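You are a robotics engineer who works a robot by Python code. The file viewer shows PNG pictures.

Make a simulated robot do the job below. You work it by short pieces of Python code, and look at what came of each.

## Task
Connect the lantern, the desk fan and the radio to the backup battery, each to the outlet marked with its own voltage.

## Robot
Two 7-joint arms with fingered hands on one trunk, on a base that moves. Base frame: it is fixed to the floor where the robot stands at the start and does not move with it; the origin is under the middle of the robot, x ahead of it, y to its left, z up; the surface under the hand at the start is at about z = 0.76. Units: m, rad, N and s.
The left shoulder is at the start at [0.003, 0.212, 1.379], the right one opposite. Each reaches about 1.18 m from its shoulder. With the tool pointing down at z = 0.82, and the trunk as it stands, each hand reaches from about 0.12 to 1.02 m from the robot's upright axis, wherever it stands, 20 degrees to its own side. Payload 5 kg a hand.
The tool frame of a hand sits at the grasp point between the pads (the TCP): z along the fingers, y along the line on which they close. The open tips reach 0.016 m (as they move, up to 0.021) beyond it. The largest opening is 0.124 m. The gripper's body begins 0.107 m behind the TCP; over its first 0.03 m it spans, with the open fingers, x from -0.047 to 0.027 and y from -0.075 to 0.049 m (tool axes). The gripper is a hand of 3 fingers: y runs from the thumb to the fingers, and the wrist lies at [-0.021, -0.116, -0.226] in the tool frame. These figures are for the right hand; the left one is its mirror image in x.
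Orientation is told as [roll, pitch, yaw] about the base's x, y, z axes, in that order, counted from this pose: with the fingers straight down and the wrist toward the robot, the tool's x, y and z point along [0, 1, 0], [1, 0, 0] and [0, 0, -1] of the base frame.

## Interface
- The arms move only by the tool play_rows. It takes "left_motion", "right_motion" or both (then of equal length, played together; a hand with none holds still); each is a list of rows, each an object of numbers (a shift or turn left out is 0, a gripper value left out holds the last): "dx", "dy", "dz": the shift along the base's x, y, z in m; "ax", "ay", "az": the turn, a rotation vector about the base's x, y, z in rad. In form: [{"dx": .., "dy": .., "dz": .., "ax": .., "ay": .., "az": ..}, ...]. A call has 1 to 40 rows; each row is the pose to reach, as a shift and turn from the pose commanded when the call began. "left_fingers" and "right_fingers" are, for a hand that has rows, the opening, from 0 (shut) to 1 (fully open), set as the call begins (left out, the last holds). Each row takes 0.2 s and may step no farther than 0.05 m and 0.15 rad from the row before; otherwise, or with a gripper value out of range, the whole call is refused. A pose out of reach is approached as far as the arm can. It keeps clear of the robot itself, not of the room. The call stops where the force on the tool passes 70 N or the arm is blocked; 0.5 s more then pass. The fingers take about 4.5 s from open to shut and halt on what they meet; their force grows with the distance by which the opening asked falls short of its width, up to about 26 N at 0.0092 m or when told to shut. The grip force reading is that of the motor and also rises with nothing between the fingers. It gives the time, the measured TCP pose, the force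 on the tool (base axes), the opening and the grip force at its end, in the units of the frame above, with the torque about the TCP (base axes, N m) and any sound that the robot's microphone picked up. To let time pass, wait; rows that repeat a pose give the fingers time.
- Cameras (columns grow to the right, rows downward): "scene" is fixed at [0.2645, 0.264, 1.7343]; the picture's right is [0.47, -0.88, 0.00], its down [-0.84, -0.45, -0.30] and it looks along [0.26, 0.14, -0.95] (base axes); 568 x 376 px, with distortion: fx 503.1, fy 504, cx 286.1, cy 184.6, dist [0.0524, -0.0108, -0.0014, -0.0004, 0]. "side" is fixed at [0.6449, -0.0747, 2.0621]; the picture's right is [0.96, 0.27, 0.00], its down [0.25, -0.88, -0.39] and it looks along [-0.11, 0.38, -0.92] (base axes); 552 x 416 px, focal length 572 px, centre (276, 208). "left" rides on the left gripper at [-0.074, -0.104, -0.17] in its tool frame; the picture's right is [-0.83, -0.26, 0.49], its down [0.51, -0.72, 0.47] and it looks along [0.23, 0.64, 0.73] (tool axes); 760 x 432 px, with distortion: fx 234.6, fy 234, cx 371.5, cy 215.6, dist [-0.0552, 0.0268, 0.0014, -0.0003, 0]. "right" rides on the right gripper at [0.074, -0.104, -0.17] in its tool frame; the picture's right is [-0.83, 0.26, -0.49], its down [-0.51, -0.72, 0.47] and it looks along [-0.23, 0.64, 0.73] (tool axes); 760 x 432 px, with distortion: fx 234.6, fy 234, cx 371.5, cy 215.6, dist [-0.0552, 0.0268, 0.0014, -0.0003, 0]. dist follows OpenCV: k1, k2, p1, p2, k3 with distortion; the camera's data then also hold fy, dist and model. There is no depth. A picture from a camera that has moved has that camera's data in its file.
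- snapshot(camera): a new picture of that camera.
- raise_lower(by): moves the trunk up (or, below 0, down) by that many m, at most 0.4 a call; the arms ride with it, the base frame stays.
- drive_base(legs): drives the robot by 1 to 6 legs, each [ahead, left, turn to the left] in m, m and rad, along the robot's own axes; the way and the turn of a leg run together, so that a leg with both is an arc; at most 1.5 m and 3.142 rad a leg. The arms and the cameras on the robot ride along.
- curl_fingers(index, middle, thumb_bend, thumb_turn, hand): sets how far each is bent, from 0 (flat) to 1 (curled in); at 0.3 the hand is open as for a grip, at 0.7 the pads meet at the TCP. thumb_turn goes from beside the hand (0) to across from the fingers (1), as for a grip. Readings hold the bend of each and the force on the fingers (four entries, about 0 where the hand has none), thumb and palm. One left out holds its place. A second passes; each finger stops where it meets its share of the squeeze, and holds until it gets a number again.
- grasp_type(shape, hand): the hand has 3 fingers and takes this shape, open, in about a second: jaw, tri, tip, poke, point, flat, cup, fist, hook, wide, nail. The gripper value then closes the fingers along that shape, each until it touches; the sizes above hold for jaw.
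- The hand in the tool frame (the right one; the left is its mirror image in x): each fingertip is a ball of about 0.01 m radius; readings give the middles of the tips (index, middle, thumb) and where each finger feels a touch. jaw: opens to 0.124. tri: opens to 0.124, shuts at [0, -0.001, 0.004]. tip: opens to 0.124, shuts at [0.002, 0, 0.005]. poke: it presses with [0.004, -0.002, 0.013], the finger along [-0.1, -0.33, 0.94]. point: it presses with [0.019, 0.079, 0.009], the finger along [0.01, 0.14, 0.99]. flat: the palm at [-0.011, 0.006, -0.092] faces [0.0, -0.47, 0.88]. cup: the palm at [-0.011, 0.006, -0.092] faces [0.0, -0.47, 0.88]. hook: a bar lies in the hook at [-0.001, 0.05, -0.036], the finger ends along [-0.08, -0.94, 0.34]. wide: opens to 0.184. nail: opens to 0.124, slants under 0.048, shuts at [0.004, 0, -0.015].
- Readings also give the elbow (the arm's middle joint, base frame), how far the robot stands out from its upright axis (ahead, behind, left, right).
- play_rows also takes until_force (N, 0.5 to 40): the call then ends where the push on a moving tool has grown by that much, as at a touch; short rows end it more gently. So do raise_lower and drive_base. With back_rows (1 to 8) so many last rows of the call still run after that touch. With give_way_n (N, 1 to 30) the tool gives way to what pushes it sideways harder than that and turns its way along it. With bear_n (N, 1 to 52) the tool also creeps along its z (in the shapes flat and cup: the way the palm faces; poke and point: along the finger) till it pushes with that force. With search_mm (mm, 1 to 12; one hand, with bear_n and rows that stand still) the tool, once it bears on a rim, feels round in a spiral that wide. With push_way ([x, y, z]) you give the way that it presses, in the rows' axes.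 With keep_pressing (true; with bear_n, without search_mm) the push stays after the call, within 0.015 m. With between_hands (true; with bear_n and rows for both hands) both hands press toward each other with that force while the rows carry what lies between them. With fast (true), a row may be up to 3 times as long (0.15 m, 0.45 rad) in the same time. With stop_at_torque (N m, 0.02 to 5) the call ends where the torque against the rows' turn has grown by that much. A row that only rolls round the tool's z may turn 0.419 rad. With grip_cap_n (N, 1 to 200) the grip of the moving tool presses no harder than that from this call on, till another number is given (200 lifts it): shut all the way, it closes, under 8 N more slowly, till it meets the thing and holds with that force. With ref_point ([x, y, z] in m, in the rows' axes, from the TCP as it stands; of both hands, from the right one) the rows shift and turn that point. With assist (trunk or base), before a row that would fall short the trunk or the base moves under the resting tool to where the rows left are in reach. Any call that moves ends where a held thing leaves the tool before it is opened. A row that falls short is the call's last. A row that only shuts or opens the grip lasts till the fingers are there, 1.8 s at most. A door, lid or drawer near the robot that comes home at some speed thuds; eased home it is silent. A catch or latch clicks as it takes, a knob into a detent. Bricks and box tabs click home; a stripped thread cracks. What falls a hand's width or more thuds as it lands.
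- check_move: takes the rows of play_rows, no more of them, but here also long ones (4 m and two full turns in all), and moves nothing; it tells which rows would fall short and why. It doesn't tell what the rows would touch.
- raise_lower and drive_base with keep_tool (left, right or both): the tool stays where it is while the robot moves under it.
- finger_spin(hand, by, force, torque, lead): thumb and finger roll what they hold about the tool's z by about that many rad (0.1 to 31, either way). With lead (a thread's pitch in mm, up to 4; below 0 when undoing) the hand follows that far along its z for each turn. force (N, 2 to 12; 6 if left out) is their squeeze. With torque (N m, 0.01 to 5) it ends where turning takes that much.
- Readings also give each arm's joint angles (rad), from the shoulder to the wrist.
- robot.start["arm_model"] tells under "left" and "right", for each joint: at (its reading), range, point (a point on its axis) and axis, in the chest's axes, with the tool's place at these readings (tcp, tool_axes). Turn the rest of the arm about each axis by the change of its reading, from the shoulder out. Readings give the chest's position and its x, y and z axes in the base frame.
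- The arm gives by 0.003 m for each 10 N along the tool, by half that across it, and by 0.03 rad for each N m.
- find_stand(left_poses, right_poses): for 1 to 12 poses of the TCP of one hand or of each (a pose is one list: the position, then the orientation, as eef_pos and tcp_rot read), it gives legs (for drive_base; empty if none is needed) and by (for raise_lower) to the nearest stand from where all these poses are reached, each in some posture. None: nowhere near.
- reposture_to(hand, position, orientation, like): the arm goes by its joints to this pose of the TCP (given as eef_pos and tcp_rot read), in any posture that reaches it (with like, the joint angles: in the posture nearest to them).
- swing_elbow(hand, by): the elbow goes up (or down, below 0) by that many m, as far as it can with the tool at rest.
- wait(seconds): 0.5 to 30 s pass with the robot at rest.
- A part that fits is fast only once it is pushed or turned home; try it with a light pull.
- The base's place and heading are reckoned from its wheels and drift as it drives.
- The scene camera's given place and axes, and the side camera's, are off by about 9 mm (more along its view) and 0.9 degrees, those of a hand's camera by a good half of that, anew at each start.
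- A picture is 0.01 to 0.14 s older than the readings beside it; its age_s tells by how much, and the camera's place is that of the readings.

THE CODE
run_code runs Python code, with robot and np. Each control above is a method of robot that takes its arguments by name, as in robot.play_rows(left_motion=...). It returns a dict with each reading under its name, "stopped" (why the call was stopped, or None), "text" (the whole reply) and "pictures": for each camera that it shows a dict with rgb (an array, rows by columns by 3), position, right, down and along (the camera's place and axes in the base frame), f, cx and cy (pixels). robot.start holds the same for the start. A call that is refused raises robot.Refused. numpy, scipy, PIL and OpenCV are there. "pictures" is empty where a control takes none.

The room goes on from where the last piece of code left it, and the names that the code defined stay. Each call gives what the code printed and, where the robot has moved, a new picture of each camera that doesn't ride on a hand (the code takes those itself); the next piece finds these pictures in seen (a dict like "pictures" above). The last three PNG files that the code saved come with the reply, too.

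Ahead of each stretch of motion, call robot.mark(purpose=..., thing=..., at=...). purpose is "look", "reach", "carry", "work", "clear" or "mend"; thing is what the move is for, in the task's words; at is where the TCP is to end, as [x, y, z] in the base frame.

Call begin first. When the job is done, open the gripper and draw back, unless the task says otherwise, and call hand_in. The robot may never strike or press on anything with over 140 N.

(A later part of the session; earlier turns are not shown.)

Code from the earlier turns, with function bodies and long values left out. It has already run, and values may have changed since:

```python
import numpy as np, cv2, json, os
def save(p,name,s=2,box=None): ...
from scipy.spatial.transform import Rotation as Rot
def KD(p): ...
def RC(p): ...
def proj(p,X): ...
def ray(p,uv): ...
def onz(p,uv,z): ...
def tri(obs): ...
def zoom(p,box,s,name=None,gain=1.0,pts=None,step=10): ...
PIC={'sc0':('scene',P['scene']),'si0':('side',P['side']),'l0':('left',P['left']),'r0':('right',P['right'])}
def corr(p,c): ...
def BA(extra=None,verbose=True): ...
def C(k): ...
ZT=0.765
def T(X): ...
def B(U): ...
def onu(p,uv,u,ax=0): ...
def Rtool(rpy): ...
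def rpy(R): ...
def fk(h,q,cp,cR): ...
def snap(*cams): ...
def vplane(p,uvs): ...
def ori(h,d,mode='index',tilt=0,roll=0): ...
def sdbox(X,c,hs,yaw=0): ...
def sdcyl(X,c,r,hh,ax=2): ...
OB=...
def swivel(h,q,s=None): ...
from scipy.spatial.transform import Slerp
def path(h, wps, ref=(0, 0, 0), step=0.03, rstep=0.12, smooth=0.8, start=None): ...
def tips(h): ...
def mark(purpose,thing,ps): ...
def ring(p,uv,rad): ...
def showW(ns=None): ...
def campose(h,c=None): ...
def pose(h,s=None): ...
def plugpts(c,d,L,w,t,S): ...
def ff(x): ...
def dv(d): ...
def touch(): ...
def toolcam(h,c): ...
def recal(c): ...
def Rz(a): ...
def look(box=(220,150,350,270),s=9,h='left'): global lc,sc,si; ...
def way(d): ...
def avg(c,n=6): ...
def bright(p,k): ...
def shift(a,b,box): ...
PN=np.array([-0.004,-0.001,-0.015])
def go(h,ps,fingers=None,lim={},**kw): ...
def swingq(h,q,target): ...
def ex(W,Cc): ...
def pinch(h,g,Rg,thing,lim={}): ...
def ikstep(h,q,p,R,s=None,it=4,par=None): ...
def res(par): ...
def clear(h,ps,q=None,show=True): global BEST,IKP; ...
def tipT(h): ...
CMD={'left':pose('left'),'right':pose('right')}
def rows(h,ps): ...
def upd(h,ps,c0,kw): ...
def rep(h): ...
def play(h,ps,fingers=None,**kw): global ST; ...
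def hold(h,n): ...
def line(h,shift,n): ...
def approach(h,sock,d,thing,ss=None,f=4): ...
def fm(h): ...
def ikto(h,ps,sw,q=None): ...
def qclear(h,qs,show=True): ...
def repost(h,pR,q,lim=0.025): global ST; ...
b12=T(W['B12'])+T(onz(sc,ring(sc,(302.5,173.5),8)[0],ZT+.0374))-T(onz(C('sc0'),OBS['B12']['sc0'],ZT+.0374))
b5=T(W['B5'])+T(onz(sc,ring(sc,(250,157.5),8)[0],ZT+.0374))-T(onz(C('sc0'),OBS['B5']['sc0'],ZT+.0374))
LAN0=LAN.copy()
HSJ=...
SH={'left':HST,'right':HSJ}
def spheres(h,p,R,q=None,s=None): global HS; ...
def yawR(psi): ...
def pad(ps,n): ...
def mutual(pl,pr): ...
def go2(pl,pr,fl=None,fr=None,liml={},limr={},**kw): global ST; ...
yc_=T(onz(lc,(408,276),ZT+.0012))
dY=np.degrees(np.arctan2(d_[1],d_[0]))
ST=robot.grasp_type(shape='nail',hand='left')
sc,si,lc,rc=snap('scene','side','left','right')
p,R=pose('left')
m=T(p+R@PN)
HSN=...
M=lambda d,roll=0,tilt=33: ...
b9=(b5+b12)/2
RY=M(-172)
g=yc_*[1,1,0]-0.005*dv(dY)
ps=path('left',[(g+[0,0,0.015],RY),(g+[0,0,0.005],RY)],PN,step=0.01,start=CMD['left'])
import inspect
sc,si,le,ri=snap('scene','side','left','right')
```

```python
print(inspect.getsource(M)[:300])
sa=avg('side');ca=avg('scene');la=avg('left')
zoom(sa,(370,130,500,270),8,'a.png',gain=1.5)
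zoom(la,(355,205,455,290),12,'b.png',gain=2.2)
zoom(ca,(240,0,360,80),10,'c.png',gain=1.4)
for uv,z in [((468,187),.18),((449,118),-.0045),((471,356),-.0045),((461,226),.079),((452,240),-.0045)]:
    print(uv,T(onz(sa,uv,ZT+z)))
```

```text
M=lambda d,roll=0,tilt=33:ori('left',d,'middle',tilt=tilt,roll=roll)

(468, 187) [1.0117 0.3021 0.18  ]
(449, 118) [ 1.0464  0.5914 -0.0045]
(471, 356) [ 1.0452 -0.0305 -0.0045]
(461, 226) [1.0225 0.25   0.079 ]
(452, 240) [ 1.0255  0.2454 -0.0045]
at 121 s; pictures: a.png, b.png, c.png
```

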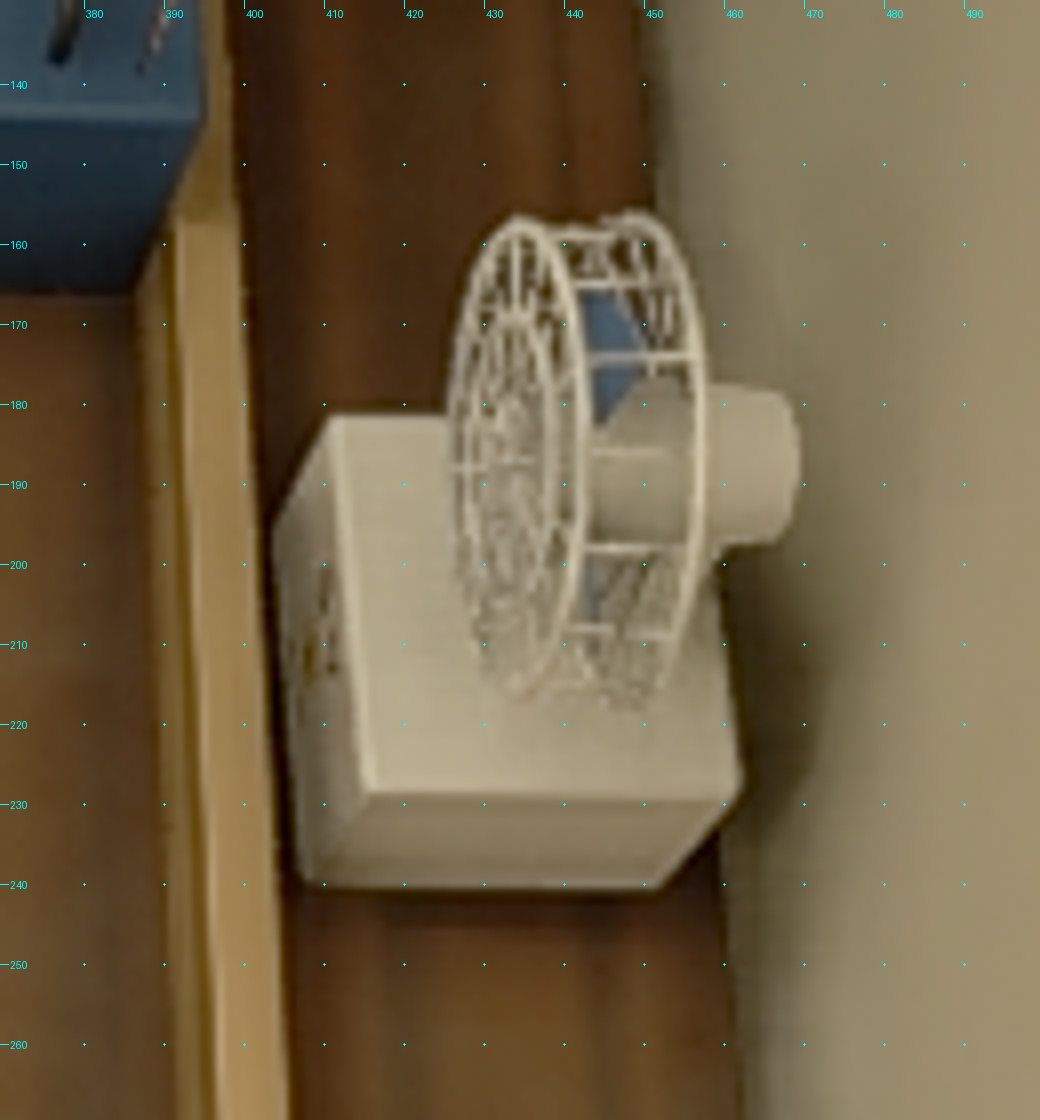

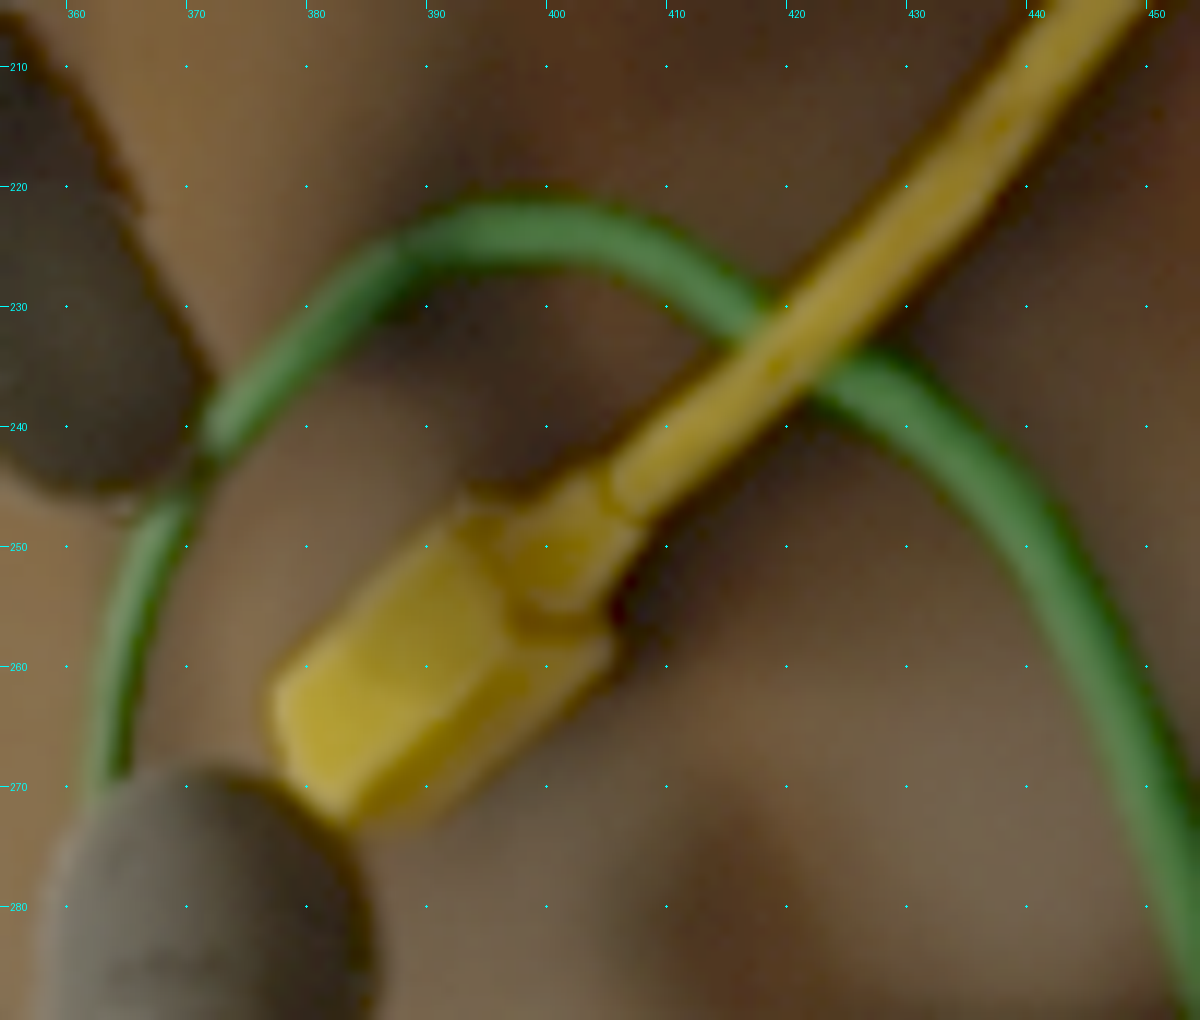

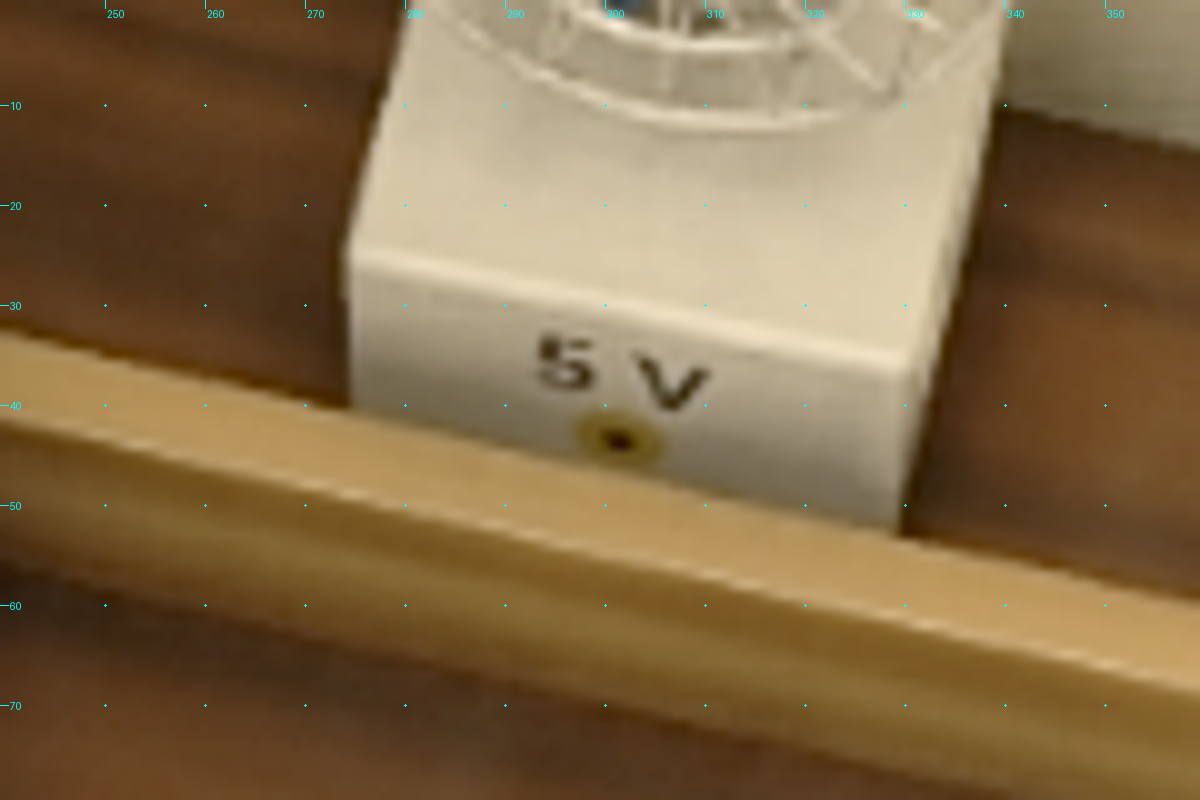

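```python
RY=M(-172);g=yc_*[1,1,0]-0.005*dv(dY)
st=(B(g+[0,0,.005])-RY@PN,RY)
def evalB12(roll,tilt,dh,back=(0.036,0.019)):
    R=M(dh,roll,tilt)
    wp=[((0.53,0.47,0.06),M(180)),((0.55,0.43,0.085),M(140)),((0.56,0.39,0.1),M(95)),((0.56,0.36,0.10),M(55,roll/2)),((0.57,0.29,0.11),M(20,roll)),(b12-back[0]*dv(-4)+[0,0,.003],R)]
    ps=path('left',wp,ref=PN,start=st)
    out=[]
    q=ikto('left',ps,20)
    q2=ikstep('left',q,B(b12-back[1]*dv(-4)+[0,0,.003])-R@PN,R)
    b=qclear('left',[q,q2],False)
    return {k:b[k] for k in('lan','bat','plug9','table','wall')},q.round(2)
for sh in [(0,0),(-.03,-.028),(-.02,-.04),(-.04,-.07),(-.02,-.09),(-0.05,-0.10),(-0.07,-0.0),(-0.07,-0.04)]:
    LAN=LAN0+np.r_[sh,0]
    for roll in (0,-12,12):
        print(sh,roll,*evalB12(roll,33,0))
LAN=LAN0.copy()
```

```text
(0, 0) 0 {'lan': (-0.014, 'ipip', 0), 'bat': (0.0, 'mpip', 1), 'plug9': (-0.005, 'tip', 1), 'table': (0.03, 'itip', 0), 'wall': (0.179, 'fore0.2', 1)} [ 0.    0.25  0.34  1.87  0.95 -1.32 -1.76]
(0, 0) -12 {'lan': (-0.022, 'imcp', 0), 'bat': (0.004, 'mpip', 1), 'plug9': (0.004, 'tip', 1), 'table': (0.028, 'itip', 1), 'wall': (0.191, 'elbow', 1)} [ 0.01  0.25  0.26  1.93  0.71 -1.35 -1.71]
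(0, 0) 12 {'lan': (-0.014, 'ipip', 0), 'bat': (-0.002, 'mpip', 1), 'plug9': (-0.011, 'tip', 1), 'table': (0.028, 'tip', 1), 'wall': (0.16, 'fore0.3', 1)} [ 0.    0.24  0.4   1.79 -1.96  1.31  1.31]
(-0.03, -0.028) 0 {'lan': (0.016, 'imcp', 0), 'bat': (0.0, 'mpip', 1), 'plug9': (-0.005, 'tip', 1), 'table': (0.03, 'itip', 0), 'wall': (0.179, 'fore0.2', 1)} [ 0.    0.25  0.34  1.87  0.95 -1.32 -1.76]
(-0.03, -0.028) -12 {'lan': (0.002, 'imcp', 0), 'bat': (0.004, 'mpip', 1), 'plug9': (0.004, 'tip', 1), 'table': (0.028, 'itip', 1), 'wall': (0.191, 'elbow', 1)} [ 0.01  0.25  0.26  1.93  0.71 -1.35 -1.71]
(-0.03, -0.028) 12 {'lan': (0.017, 'ipip', 0), 'bat': (-0.002, 'mpip', 1), 'plug9': (-0.011, 'tip', 1), 'table': (0.028, 'tip', 1), 'wall': (0.16, 'fore0.3', 1)} [ 0.    0.24  0.4   1.79 -1.96  1.31  1.31]
(-0.02, -0.04) 0 {'lan': (0.009, 'ipip', 0), 'bat': (0.0, 'mpip', 1), 'plug9': (-0.005, 'tip', 1), 'table': (0.03, 'itip', 0), 'wall': (0.179, 'fore0.2', 1)} [ 0.    0.25  0.34  1.87  0.95 -1.32 -1.76]
(-0.02, -0.04) -12 {'lan': (0.007, 'ipip', 0), 'bat': (0.004, 'mpip', 1), 'plug9': (0.004, 'tip', 1), 'table': (0.028, 'itip', 1), 'wall': (0.191, 'elbow', 1)} [ 0.01  0.25  0.26  1.93  0.71 -1.35 -1.71]
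(-0.02, -0.04) 12 {'lan': (0.012, 'ipip', 0), 'bat': (-0.002, 'mpip', 1), 'plug9': (-0.011, 'tip', 1), 'table': (0.028, 'tip', 1), 'wall': (0.16, 'fore0.3', 1)} [ 0.    0.24  0.4   1.79 -1.96  1.31  1.31]
(-0.04, -0.07) 0 {'lan': (0.043, 'ipip', 0), 'bat': (0.0, 'mpip', 1), 'plug9': (-0.005, 'tip', 1), 'table': (0.03, 'itip', 0), 'wall': (0.179, 'fore0.2', 1)} [ 0.    0.25  0.34  1.87  0.95 -1.32 -1.76]
(-0.04, -0.07) -12 {'lan': (0.036, 'imcp', 0), 'bat': (0.004, 'mpip', 1), 'plug9': (0.004, 'tip', 1), 'table': (0.028, 'itip', 1), 'wall': (0.191, 'elbow', 1)} [ 0.01  0.25  0.26  1.93  0.71 -1.35 -1.71]
(-0.04, -0.07) 12 {'lan': (0.047, 'ipip', 0), 'bat': (-0.002, 'mpip', 1), 'plug9': (-0.011, 'tip', 1), 'table': (0.028, 'tip', 1), 'wall': (0.16, 'fore0.3', 1)} [ 0.    0.24  0.4   1.79 -1.96  1.31  1.31]
(-0.02, -0.09) 0 {'lan': (0.049, 'ipip', 0), 'bat': (0.0, 'mpip', 1), 'plug9': (-0.005, 'tip', 1), 'table': (0.03, 'itip', 0), 'wall': (0.179, 'fore0.2', 1)} [ 0.    0.25  0.34  1.87  0.95 -1.32 -1.76]
(-0.02, -0.09) -12 {'lan': (0.045, 'ipip', 0), 'bat': (0.004, 'mpip', 1), 'plug9': (0.004, 'tip', 1), 'table': (0.028, 'itip', 1), 'wall': (0.191, 'elbow', 1)} [ 0.01  0.25  0.26  1.93  0.71 -1.35 -1.71]
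(-0.02, -0.09) 12 {'lan': (0.055, 'ipip', 0), 'bat': (-0.002, 'mpip', 1), 'plug9': (-0.011, 'tip', 1), 'table': (0.028, 'tip', 1), 'wall': (0.16, 'fore0.3', 1)} [ 0.    0.24  0.4   1.79 -1.96  1.31  1.31]
(-0.05, -0.1) 0 {'lan': (0.072, 'ipip', 0), 'bat': (0.0, 'mpip', 1), 'plug9': (-0.005, 'tip', 1), 'table': (0.03, 'itip', 0), 'wall': (0.179, 'fore0.2', 1)} [ 0.    0.25  0.34  1.87  0.95 -1.32 -1.76]
(-0.05, -0.1) -12 {'lan': (0.066, 'imcp', 0), 'bat': (0.004, 'mpip', 1), 'plug9': (0.004, 'tip', 1), 'table': (0.028, 'itip', 1), 'wall': (0.191, 'elbow', 1)} [ 0.01  0.25  0.26  1.93  0.71 -1.35 -1.71]
(-0.05, -0.1) 12 {'lan': (0.077, 'ipip', 0), 'bat': (-0.002, 'mpip', 1), 'plug9': (-0.011, 'tip', 1), 'table': (0.028, 'tip', 1), 'wall': (0.16, 'fore0.3', 1)} [ 0.    0.24  0.4   1.79 -1.96  1.31  1.31]
(-0.07, -0.0) 0 {'lan': (0.035, 'imcp', 0), 'bat': (0.0, 'mpip', 1), 'plug9': (-0.005, 'tip', 1), 'table': (0.03, 'itip', 0), 'wall': (0.179, 'fore0.2', 1)} [ 0.    0.25  0.34  1.87  0.95 -1.32 -1.76]
(-0.07, -0.0) -12 {'lan': (0.032, 'imcp', 0), 'bat': (0.004, 'mpip', 1), 'plug9': (0.004, 'tip', 1), 'table': (0.028, 'itip', 1), 'wall': (0.191, 'elbow', 1)} [ 0.01  0.25  0.26  1.93  0.71 -1.35 -1.71]
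(-0.07, -0.0) 12 {'lan': (0.039, 'imcp', 0), 'bat': (-0.002, 'mpip', 1), 'plug9': (-0.011, 'tip', 1), 'table': (0.028, 'tip', 1), 'wall': (0.16, 'fore0.3', 1)} [ 0.    0.24  0.4   1.79 -1.96  1.31  1.31]
(-0.07, -0.04) 0 {'lan': (0.044, 'imcp', 0), 'bat': (0.0, 'mpip', 1), 'plug9': (-0.005, 'tip', 1), 'table': (0.03, 'itip', 0), 'wall': (0.179, 'fore0.2', 1)} [ 0.    0.25  0.34  1.87  0.95 -1.32 -1.76]
(-0.07, -0.04) -12 {'lan': (0.035, 'imcp', 0), 'bat': (0.004, 'mpip', 1), 'plug9': (0.004, 'tip', 1), 'table': (0.028, 'itip', 1), 'wall': (0.191, 'elbow', 1)} [ 0.01  0.25  0.26  1.93  0.71 -1.35 -1.71]
(-0.07, -0.04) 12 {'lan': (0.055, 'imcp', 0), 'bat': (-0.002, 'mpip', 1), 'plug9': (-0.011, 'tip', 1), 'table': (0.028, 'tip', 1), 'wall': (0.16, 'fore0.3', 1)} [ 0.    0.24  0.4   1.79 -1.96  1.31  1.31]
at 121 s; pictures: none, as the robot has not moved
```

```python
ps=hold('right',3);mark('reach','lantern',ps)
play('right',ps,0.55,grip_cap_n=22);touch();print(ST['right_fingertips'],ST['right_finger_force']);fm('right')
ri=snap('right');zoom(ri,(200,100,560,432),3,'a.png',gain=1.6)
```

```text
right t 123.2 stop  | mid [0.5215 0.1592 0.1765] F [-1.9 -0.9  0.3] open 0.0806 [14.1, 6.3, 0.0, 0.0, 22.3, 0.0]
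  q [0.92, 0.106, -1.307, 1.894, 0.335, -1.508, 0.888] sw 49 [ 0.2869 -0.3073  0.2841]
  err [-0.0004 -0.     -0.0012] [ 0.0007  0.0034 -0.0029]
['right_touch: [[0.0084, 0.044, -0.0009], [-0.0151, 0.044, -0.0009], [-0.0019, -0.0461, -0.0006]]']
[[0.0079, 0.0484, 0.0049], [-0.016, 0.0487, 0.0056], [0.0004, -0.052, 0.0041]] 22.2
tool F,M [-0.1854 -2.0539 -0.2951] [0.1192 0.0199 0.0102]
at 123 s; pictures: scene, side, a.png
```

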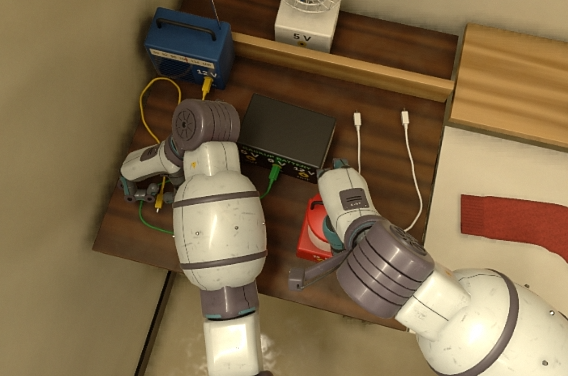

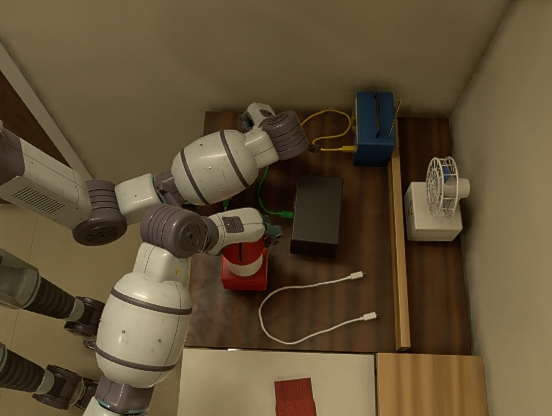

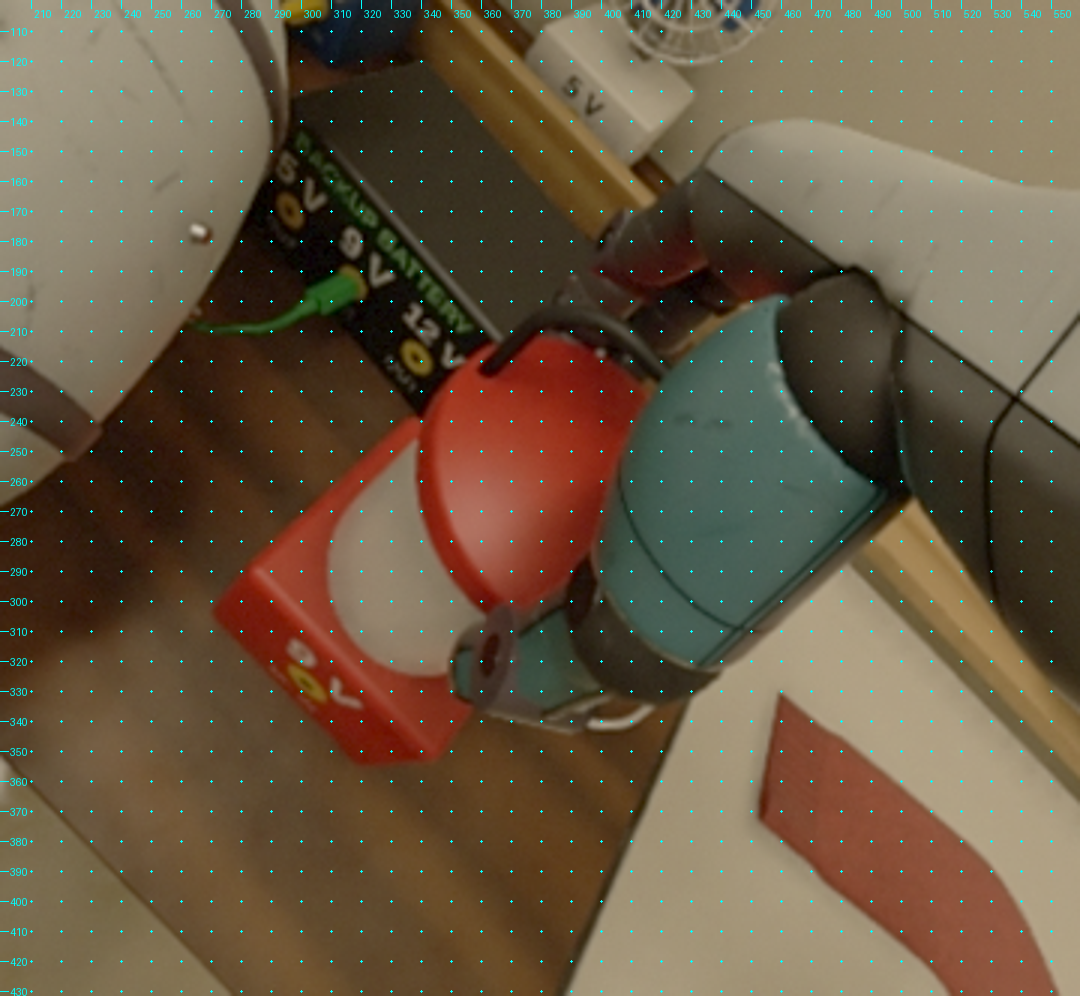

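```python
PIC['r3']=ri
p0,Rr=CMD['right'];t0=T(p0);SHF=np.array([-.045,-.045,0])
pts=[[0,0,.004],[0,0,.009],SHF*.12+[0,0,.012],SHF*.37+[0,0,.013],SHF*.63+[0,0,.013],SHF*.88+[0,0,.012],SHF+[0,0,.009],SHF+[0,0,.005]]
ps=[(B(t0+np.array(x)),Rr) for x in pts]
mark('carry','lantern',ps);go('right',ps,lim=dict(lan=-1));touch();fm('right')
ri=snap('right');zoom(ri,(200,100,560,432),3,'a.png',gain=1.6)
```

```text
8 rows {'lan': (-0.022, 'itip', 7)} q [ 0.89  0.21 -1.31  2.06  0.33 -1.55  0.91] sw 50 [ 0.2612 -0.3537  0.2764] j6min -1.56
8 rows {'lan': (-0.022, 'itip', 7)} q [ 0.86  0.21 -1.29  2.06  0.31 -1.56  0.88] sw 48 [ 0.2543 -0.3488  0.2682] j6min -1.57
right t 125.4 stop  | mid [0.4771 0.1152 0.185 ] F [-0.8  0.  -9.5] open 0.0804 [14.8, 7.4, 0.0, 0.0, 22.6, 0.1]
  q [0.892, 0.216, -1.312, 2.061, 0.33, -1.553, 0.916] sw 50 [ 0.2639 -0.3535  0.2787]
  err [0.0001 0.0002 0.0017] [ 0.0019  0.0005 -0.0015]
['right_touch: [[0.0079, 0.0445, -0.0007], [-0.0155, 0.0441, -0.0008], [-0.0014, -0.0453, -0.0007]]']
tool F,M [ 0.2587 -0.7805  9.5002] [ 0.0247  0.0528 -0.0099]
at 125 s; pictures: scene, side, a.png
```

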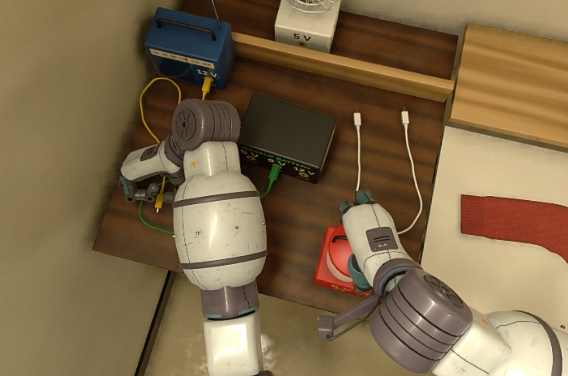

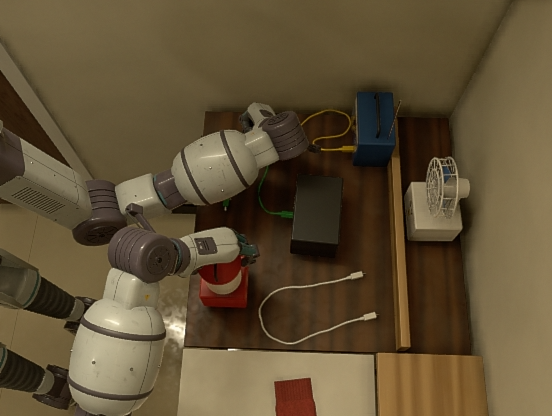

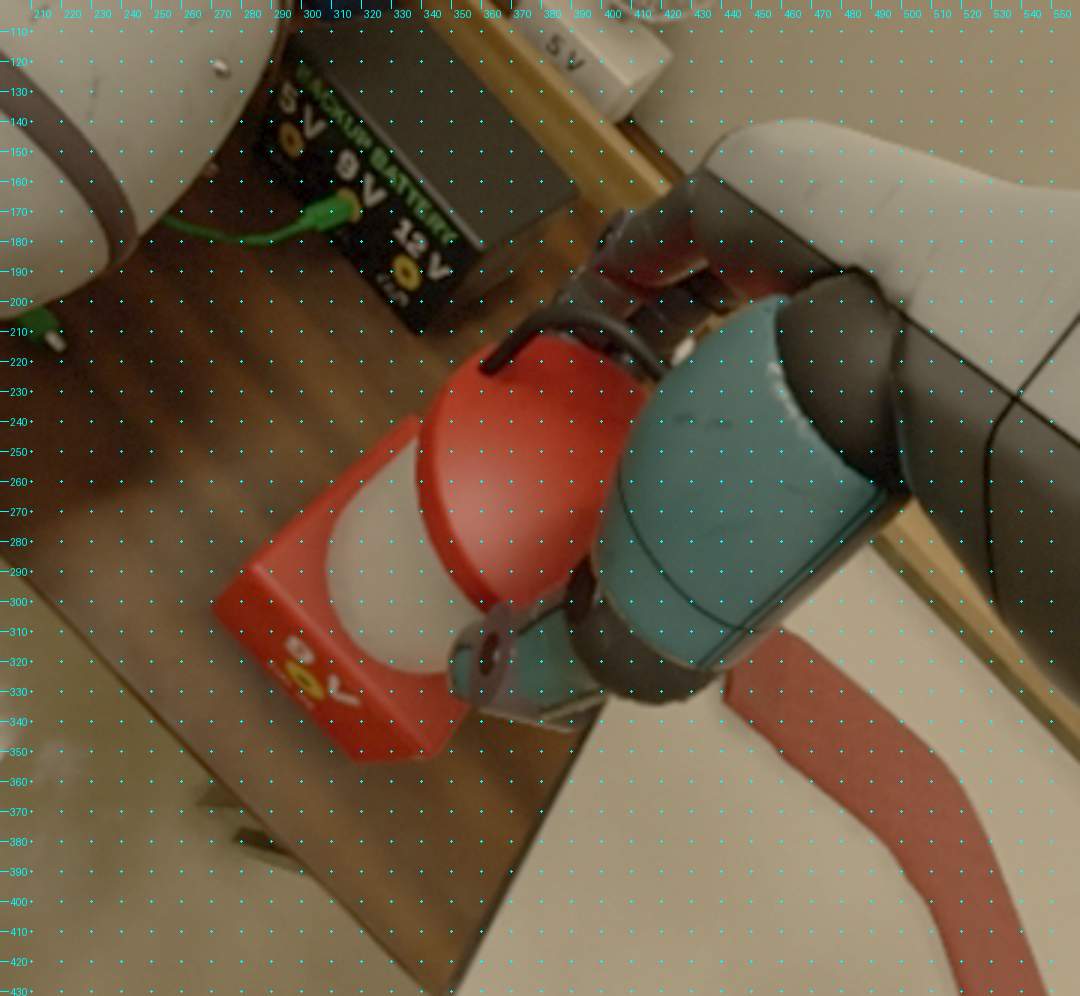

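```python
PIC['r4']=ri
ps=line('right',[0,0,-.012],6);mark('carry','lantern',ps)
play('right',ps,until_force=7);touch()
LAN=LAN0+SHF
print(T(pose('right')[0])-t0)
```

```text
right t 127.2 stop stopped in row 6 (right hand): the force on the tool changed by as much as  | mid [0.4772 0.1149 0.1766] F [-0.8  0.3 -7.9] open 0.0805 [14.7, 7.9, 0.1, 0.1, 22.8, 0.0]
  q [0.885, 0.218, -1.316, 2.053, 0.325, -1.545, 0.913] sw 50 [ 0.261  -0.3538  0.2762]
  err [ 0.0001 -0.      0.0053] [ 0.001   0.0061 -0.0019]
['right_touch: [[0.0073, 0.0449, -0.0013], [-0.0134, 0.0452, -0.0011], [-0.0019, -0.0446, -0.0014]]']
[-0.0449 -0.045  -0.0017]
at 127 s; pictures: scene, side
```

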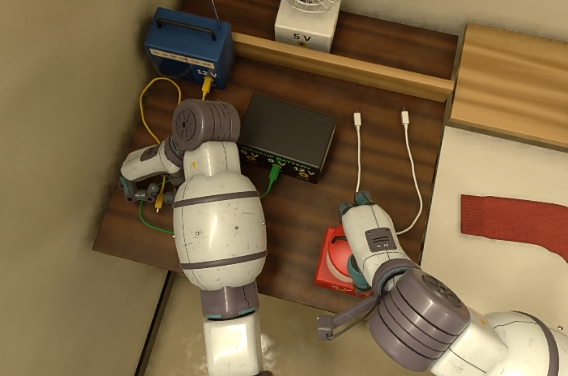

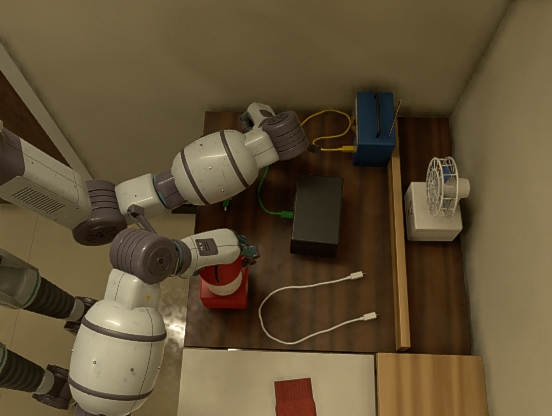

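```python
ps=line('right',[0,0,-.002],3);mark('clear','lantern',ps)
play('right',ps,1.0);touch()
t1=T(CMD['right'][0]);RB=yawR(55);HB=np.array([0.712,0.228,0.0])
ps=path('right',[(t1+[0,0,.085],Rr),((0.56,0.14,0.275),yawR(32)),((0.66,0.2,0.21),yawR(48))],start=CMD['right'],step=.035)
if ST['right_opening']>0.115:
    mark('clear','lantern',ps);clear('right',ps)
```

```text
right t 129.2 stop  | mid [0.4772 0.1143 0.1768] F [-0.8 -0.3  0.6] open 0.1196 [0.0, 0.1, 0.0, 0.0, 0.0, 0.0]
  q [0.881, 0.22, -1.318, 2.053, 0.319, -1.539, 0.913] sw 50 [ 0.2582 -0.3554  0.2758]
  err [-0.0008 -0.0006  0.0013] [ 0.0025  0.     -0.0015]
[]
10 rows {'lan': (0.014, 'itip', 0)} q [ 1.11 -0.02 -1.23  1.45  0.8  -1.16  0.22] sw 54 [ 0.3558 -0.2634  0.3605] j6min -1.64
10 rows {'lan': (0.014, 'itip', 0)} q [ 1.01 -0.06 -1.11  1.45  0.71 -1.23  0.14] sw 45 [ 0.3359 -0.2406  0.3277] j6min -1.65
at 129 s; pictures: scene, side
```

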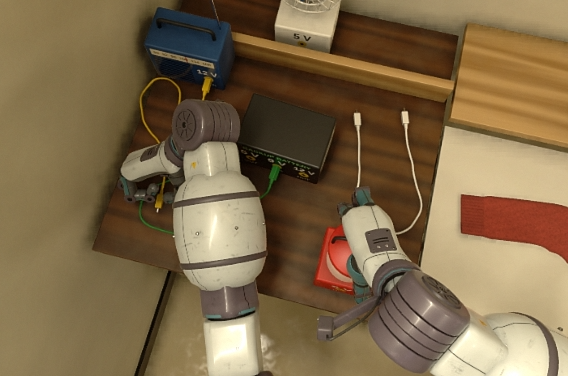

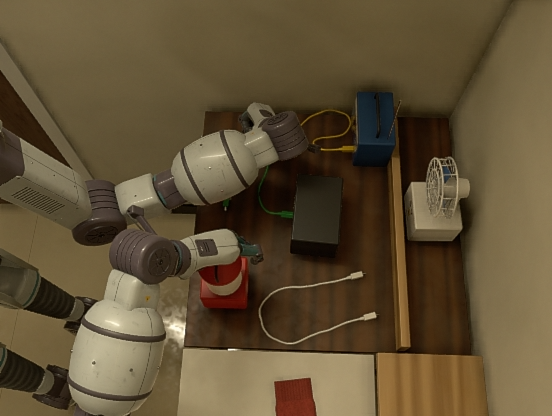

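```python
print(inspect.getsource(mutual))
pr=path('right',[(t1+[0,0,.085],Rr),((0.56,0.14,0.275),yawR(32)),((0.67,0.205,0.20),yawR(50)),(HB+[0,0,.135],RB)],start=CMD['right'],step=.035)
clear('right',pr)
pl=path('left',[((0.525,0.485,0.05),M(183)),((0.54,0.47,0.08),M(140)),((0.555,0.45,0.09),M(95)),((0.565,0.40,0.10),M(55,-5)),((0.57,0.30,0.11),M(20,-12)),((0.585,0.228,0.08),M(0,-12)),((0.595,0.228,0.04),M(0,-12))],ref=PN,start=st)
clear('left',pl)
print(mutual([CMD['left']]*len(pr)+pl,pr+[pr[-1]]*len(pl)))
```

```text
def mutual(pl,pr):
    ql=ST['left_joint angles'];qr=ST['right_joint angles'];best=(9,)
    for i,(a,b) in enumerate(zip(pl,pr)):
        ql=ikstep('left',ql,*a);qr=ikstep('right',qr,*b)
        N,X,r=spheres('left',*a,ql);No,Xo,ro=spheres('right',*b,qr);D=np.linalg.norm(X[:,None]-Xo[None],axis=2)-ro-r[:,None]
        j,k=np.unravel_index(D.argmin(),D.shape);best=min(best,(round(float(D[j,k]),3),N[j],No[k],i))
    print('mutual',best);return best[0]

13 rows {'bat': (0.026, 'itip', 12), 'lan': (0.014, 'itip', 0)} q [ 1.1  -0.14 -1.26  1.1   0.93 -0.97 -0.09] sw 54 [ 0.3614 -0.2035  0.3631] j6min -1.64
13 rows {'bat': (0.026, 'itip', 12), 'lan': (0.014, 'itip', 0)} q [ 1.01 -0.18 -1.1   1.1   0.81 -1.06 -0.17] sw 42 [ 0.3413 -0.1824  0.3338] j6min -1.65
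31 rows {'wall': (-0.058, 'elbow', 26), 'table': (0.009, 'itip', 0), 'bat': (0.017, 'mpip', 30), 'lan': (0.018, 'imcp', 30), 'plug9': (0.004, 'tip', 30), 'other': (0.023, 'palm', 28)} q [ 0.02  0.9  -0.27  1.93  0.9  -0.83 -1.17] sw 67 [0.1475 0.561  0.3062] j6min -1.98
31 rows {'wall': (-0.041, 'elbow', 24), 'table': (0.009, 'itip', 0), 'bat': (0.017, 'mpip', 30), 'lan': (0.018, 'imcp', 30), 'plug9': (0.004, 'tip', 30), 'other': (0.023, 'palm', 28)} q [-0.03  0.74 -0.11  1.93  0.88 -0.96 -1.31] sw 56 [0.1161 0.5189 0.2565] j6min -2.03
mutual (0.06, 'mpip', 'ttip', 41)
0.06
at 129 s; pictures: none, as the robot has not moved
```

```python
mark('reach','backup battery',pr);go('right',pr)
PIC['r5']=snap('right')
PNh=tips('left');p,R=pose('left')
Rm=Slerp([0,1],Rot.from_matrix([R,RY]))
zs=[0.022,0.016,0.011,0.008,0.006,0.0045,0.003,0.0015,0.0]
ps=[(B([g[0],g[1],z])-Rk@PNh,Rk) for z,Rk in zip(zs,Rm([.5]+[1]*8).as_matrix())]
mark('reach','yellow lead\'s free plug',ps);go('left',ps,lim=dict(table=-1),until_force=2.5);touch()
le=snap('left');zoom(le,(330,195,450,300),9,'a.png',gain=2.2)
```

```text
13 rows {'bat': (0.026, 'itip', 12), 'lan': (0.014, 'itip', 0)} q [ 1.1  -0.14 -1.26  1.1   0.93 -0.97 -0.09] sw 54 [ 0.3614 -0.2035  0.3631] j6min -1.64
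13 rows {'bat': (0.026, 'itip', 12), 'lan': (0.014, 'itip', 0)} q [ 1.01 -0.18 -1.1   1.1   0.81 -1.06 -0.17] sw 42 [ 0.3413 -0.1824  0.3338] j6min -1.65
right t 132.3 stop  | mid [0.7084 0.2292 0.1326] F [-0.3 -0.1 -0.1] open 0.1201 [0.0, 0.0, 0.1, 0.0, 0.0, 0.0]
  q [1.25, -0.115, -1.494, 1.098, 1.112, -0.836, 0.014] sw 71 [ 0.3887 -0.2233  0.4147]
  err [ 0.0004 -0.0008  0.0005] [-0.0008 -0.001  -0.0001]
9 rows {'wall': (0.038, 'ipip', 8), 'table': (-0.01, 'itip', 8), 'bat': (0.02, 'cam', 7)} q [ 0.38  0.09  0.61  1.45 -0.91 -1.96  0.9 ] sw -5 [0.217  0.2304 0.1626] j6min -1.98
9 rows {'wall': (0.038, 'ipip', 8), 'table': (-0.01, 'itip', 8), 'bat': (0.02, 'cam', 7)} q [ 0.35  0.13  0.56  1.45 -0.84 -1.99  0.94] sw -1 [0.2101 0.2495 0.1617] j6min -2.01
left t 134.4 stop stopped in row 8 (left hand): the force on the tool changed by as much as w | mid [0.521  0.4924 0.0059] F [0.7 0.6 2. ] open 0.0237 [1.5, 0.0, 0.0, 0.0, 0.1, 0.0]
  q [0.38, 0.093, 0.609, 1.468, -0.911, -1.965, 0.894] sw -5 [0.2171 0.2303 0.1625]
  err [0.0001 0.0005 0.0059] [-0.003  -0.0017  0.0022]
['left_touch: [[-0.01, 0.0163, -0.0043], -, -]']
at 134 s; pictures: scene, side, a.png
```

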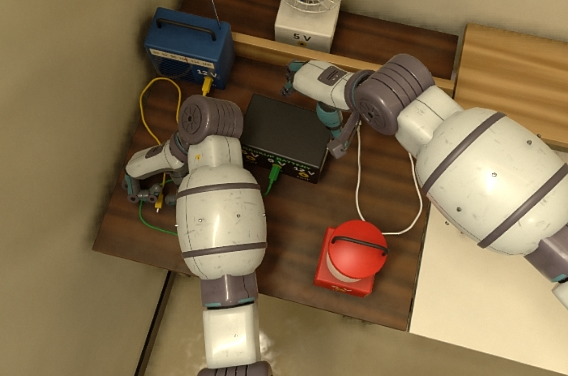

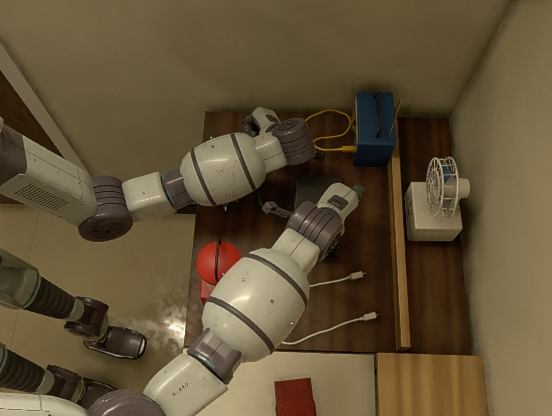

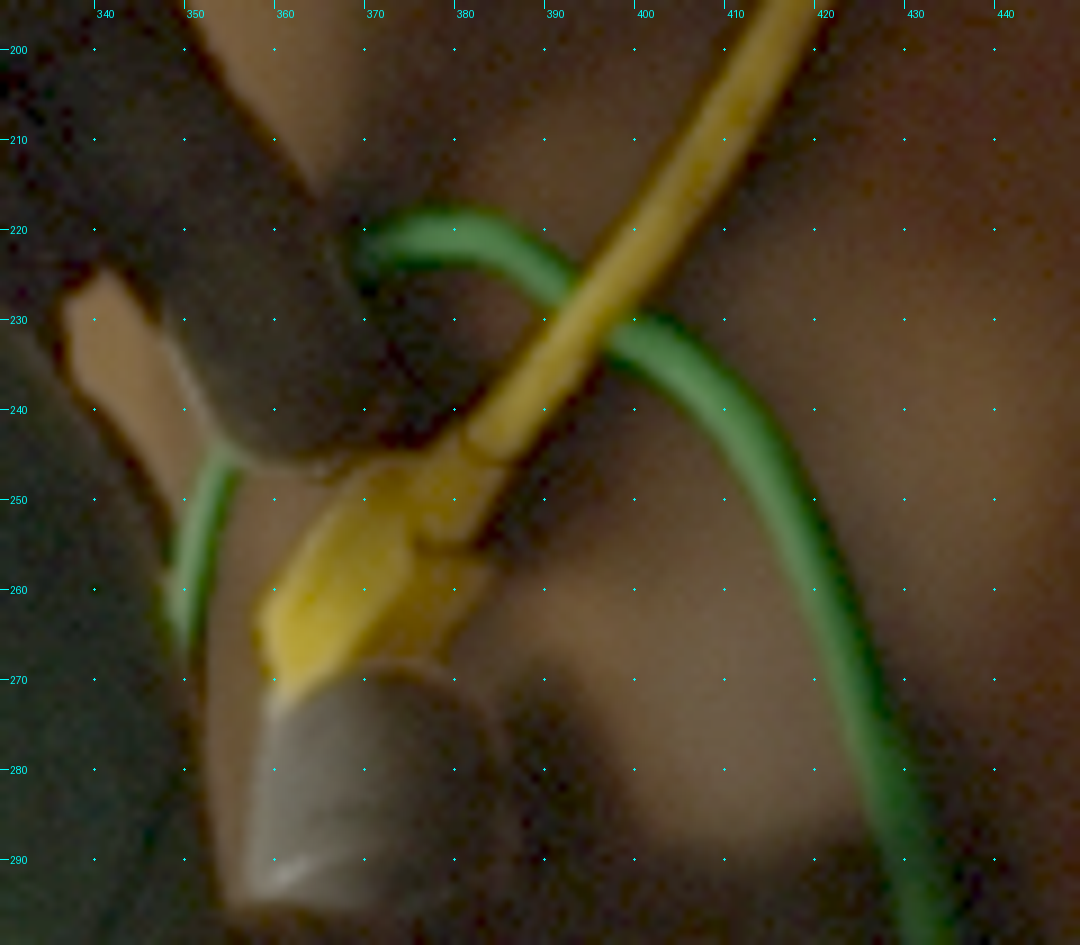

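```python
PIC['y0']=le
play('left',hold('left',2),0.0,grip_cap_n=8,bear_n=3,push_way=[0,0,-1]);touch();print(ST['left_fingertips'])
le=snap('left');PIC['y1']=le;zoom(le,(330,195,450,300),9,'a.png',gain=2.2)
ff=ST['left_finger forces']
if ff[0]>4 and ff[4]>4:
    ps=line('left',[0,0,.032],4);mark('carry','yellow lead\'s free plug',ps);go('left',ps,lim=dict(table=-1),grip_cap_n=14);touch();print(ST['left_fingertips'])
    le=snap('left');PIC['y2']=le;zoom(le,(330,195,450,300),9,'b.png',gain=2.2)
    zoom(avg('scene'),(115,155,195,235),10,'c.png',gain=1.5)
```

```text
left t 136.7 stop  | mid [0.522  0.4908 0.0066] F [0.1 0.4 3.1] open 0.0088 [9.0, 0.0, 0.0, 0.0, 6.0, 0.0]
  q [0.38, 0.093, 0.609, 1.466, -0.911, -1.965, 0.894] sw -5 [0.217  0.2303 0.1625]
  err [ 0.      0.0008 -0.0003] [-0.0029 -0.0023  0.0027]
['left_touch: [[-0.0058, 0.0045, -0.0098], -, [-0.004, -0.0078, -0.0159]]']
[[-0.0056, 0.0117, -0.0152], [0.0115, -0.0023, -0.0704], [-0.0033, -0.0161, -0.0171]]
4 rows {'wall': (0.038, 'ipip', 3), 'table': (0.003, 'itip', 0), 'bat': (0.024, 'cam', 0)} q [ 0.38  0.1   0.6   1.52 -0.93 -2.01  0.84] sw -4 [0.2197 0.2337 0.1637] j6min -2.01
4 rows {'wall': (0.038, 'ipip', 3), 'table': (0.003, 'itip', 0), 'bat': (0.024, 'cam', 0)} q [ 0.37  0.12  0.57  1.52 -0.89 -2.04  0.86] sw -2 [0.2157 0.2449 0.1631] j6min -2.04
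left t 137.9 stop  | mid [0.5216 0.4876 0.0376] F [ 0.4  0.5 -1.1] open 0.0073 [5.8, 0.0, 0.1, 0.0, 5.5, 0.0]
  q [0.384, 0.098, 0.6, 1.529, -0.929, -2.012, 0.84] sw -5 [0.2195 0.2319 0.1634]
  err [-0.0006 -0.0024  0.0005] [-0.0039 -0.0012  0.0007]
['left_touch: [[-0.0055, 0.005, -0.014], -, [-0.0046, -0.0077, -0.0142]]']
[[-0.0065, 0.0115, -0.0145], [0.0122, -0.0032, -0.0708], [-0.0033, -0.0161, -0.0171]]
at 138 s; pictures: scene, side, a.png, b.png, c.png
```

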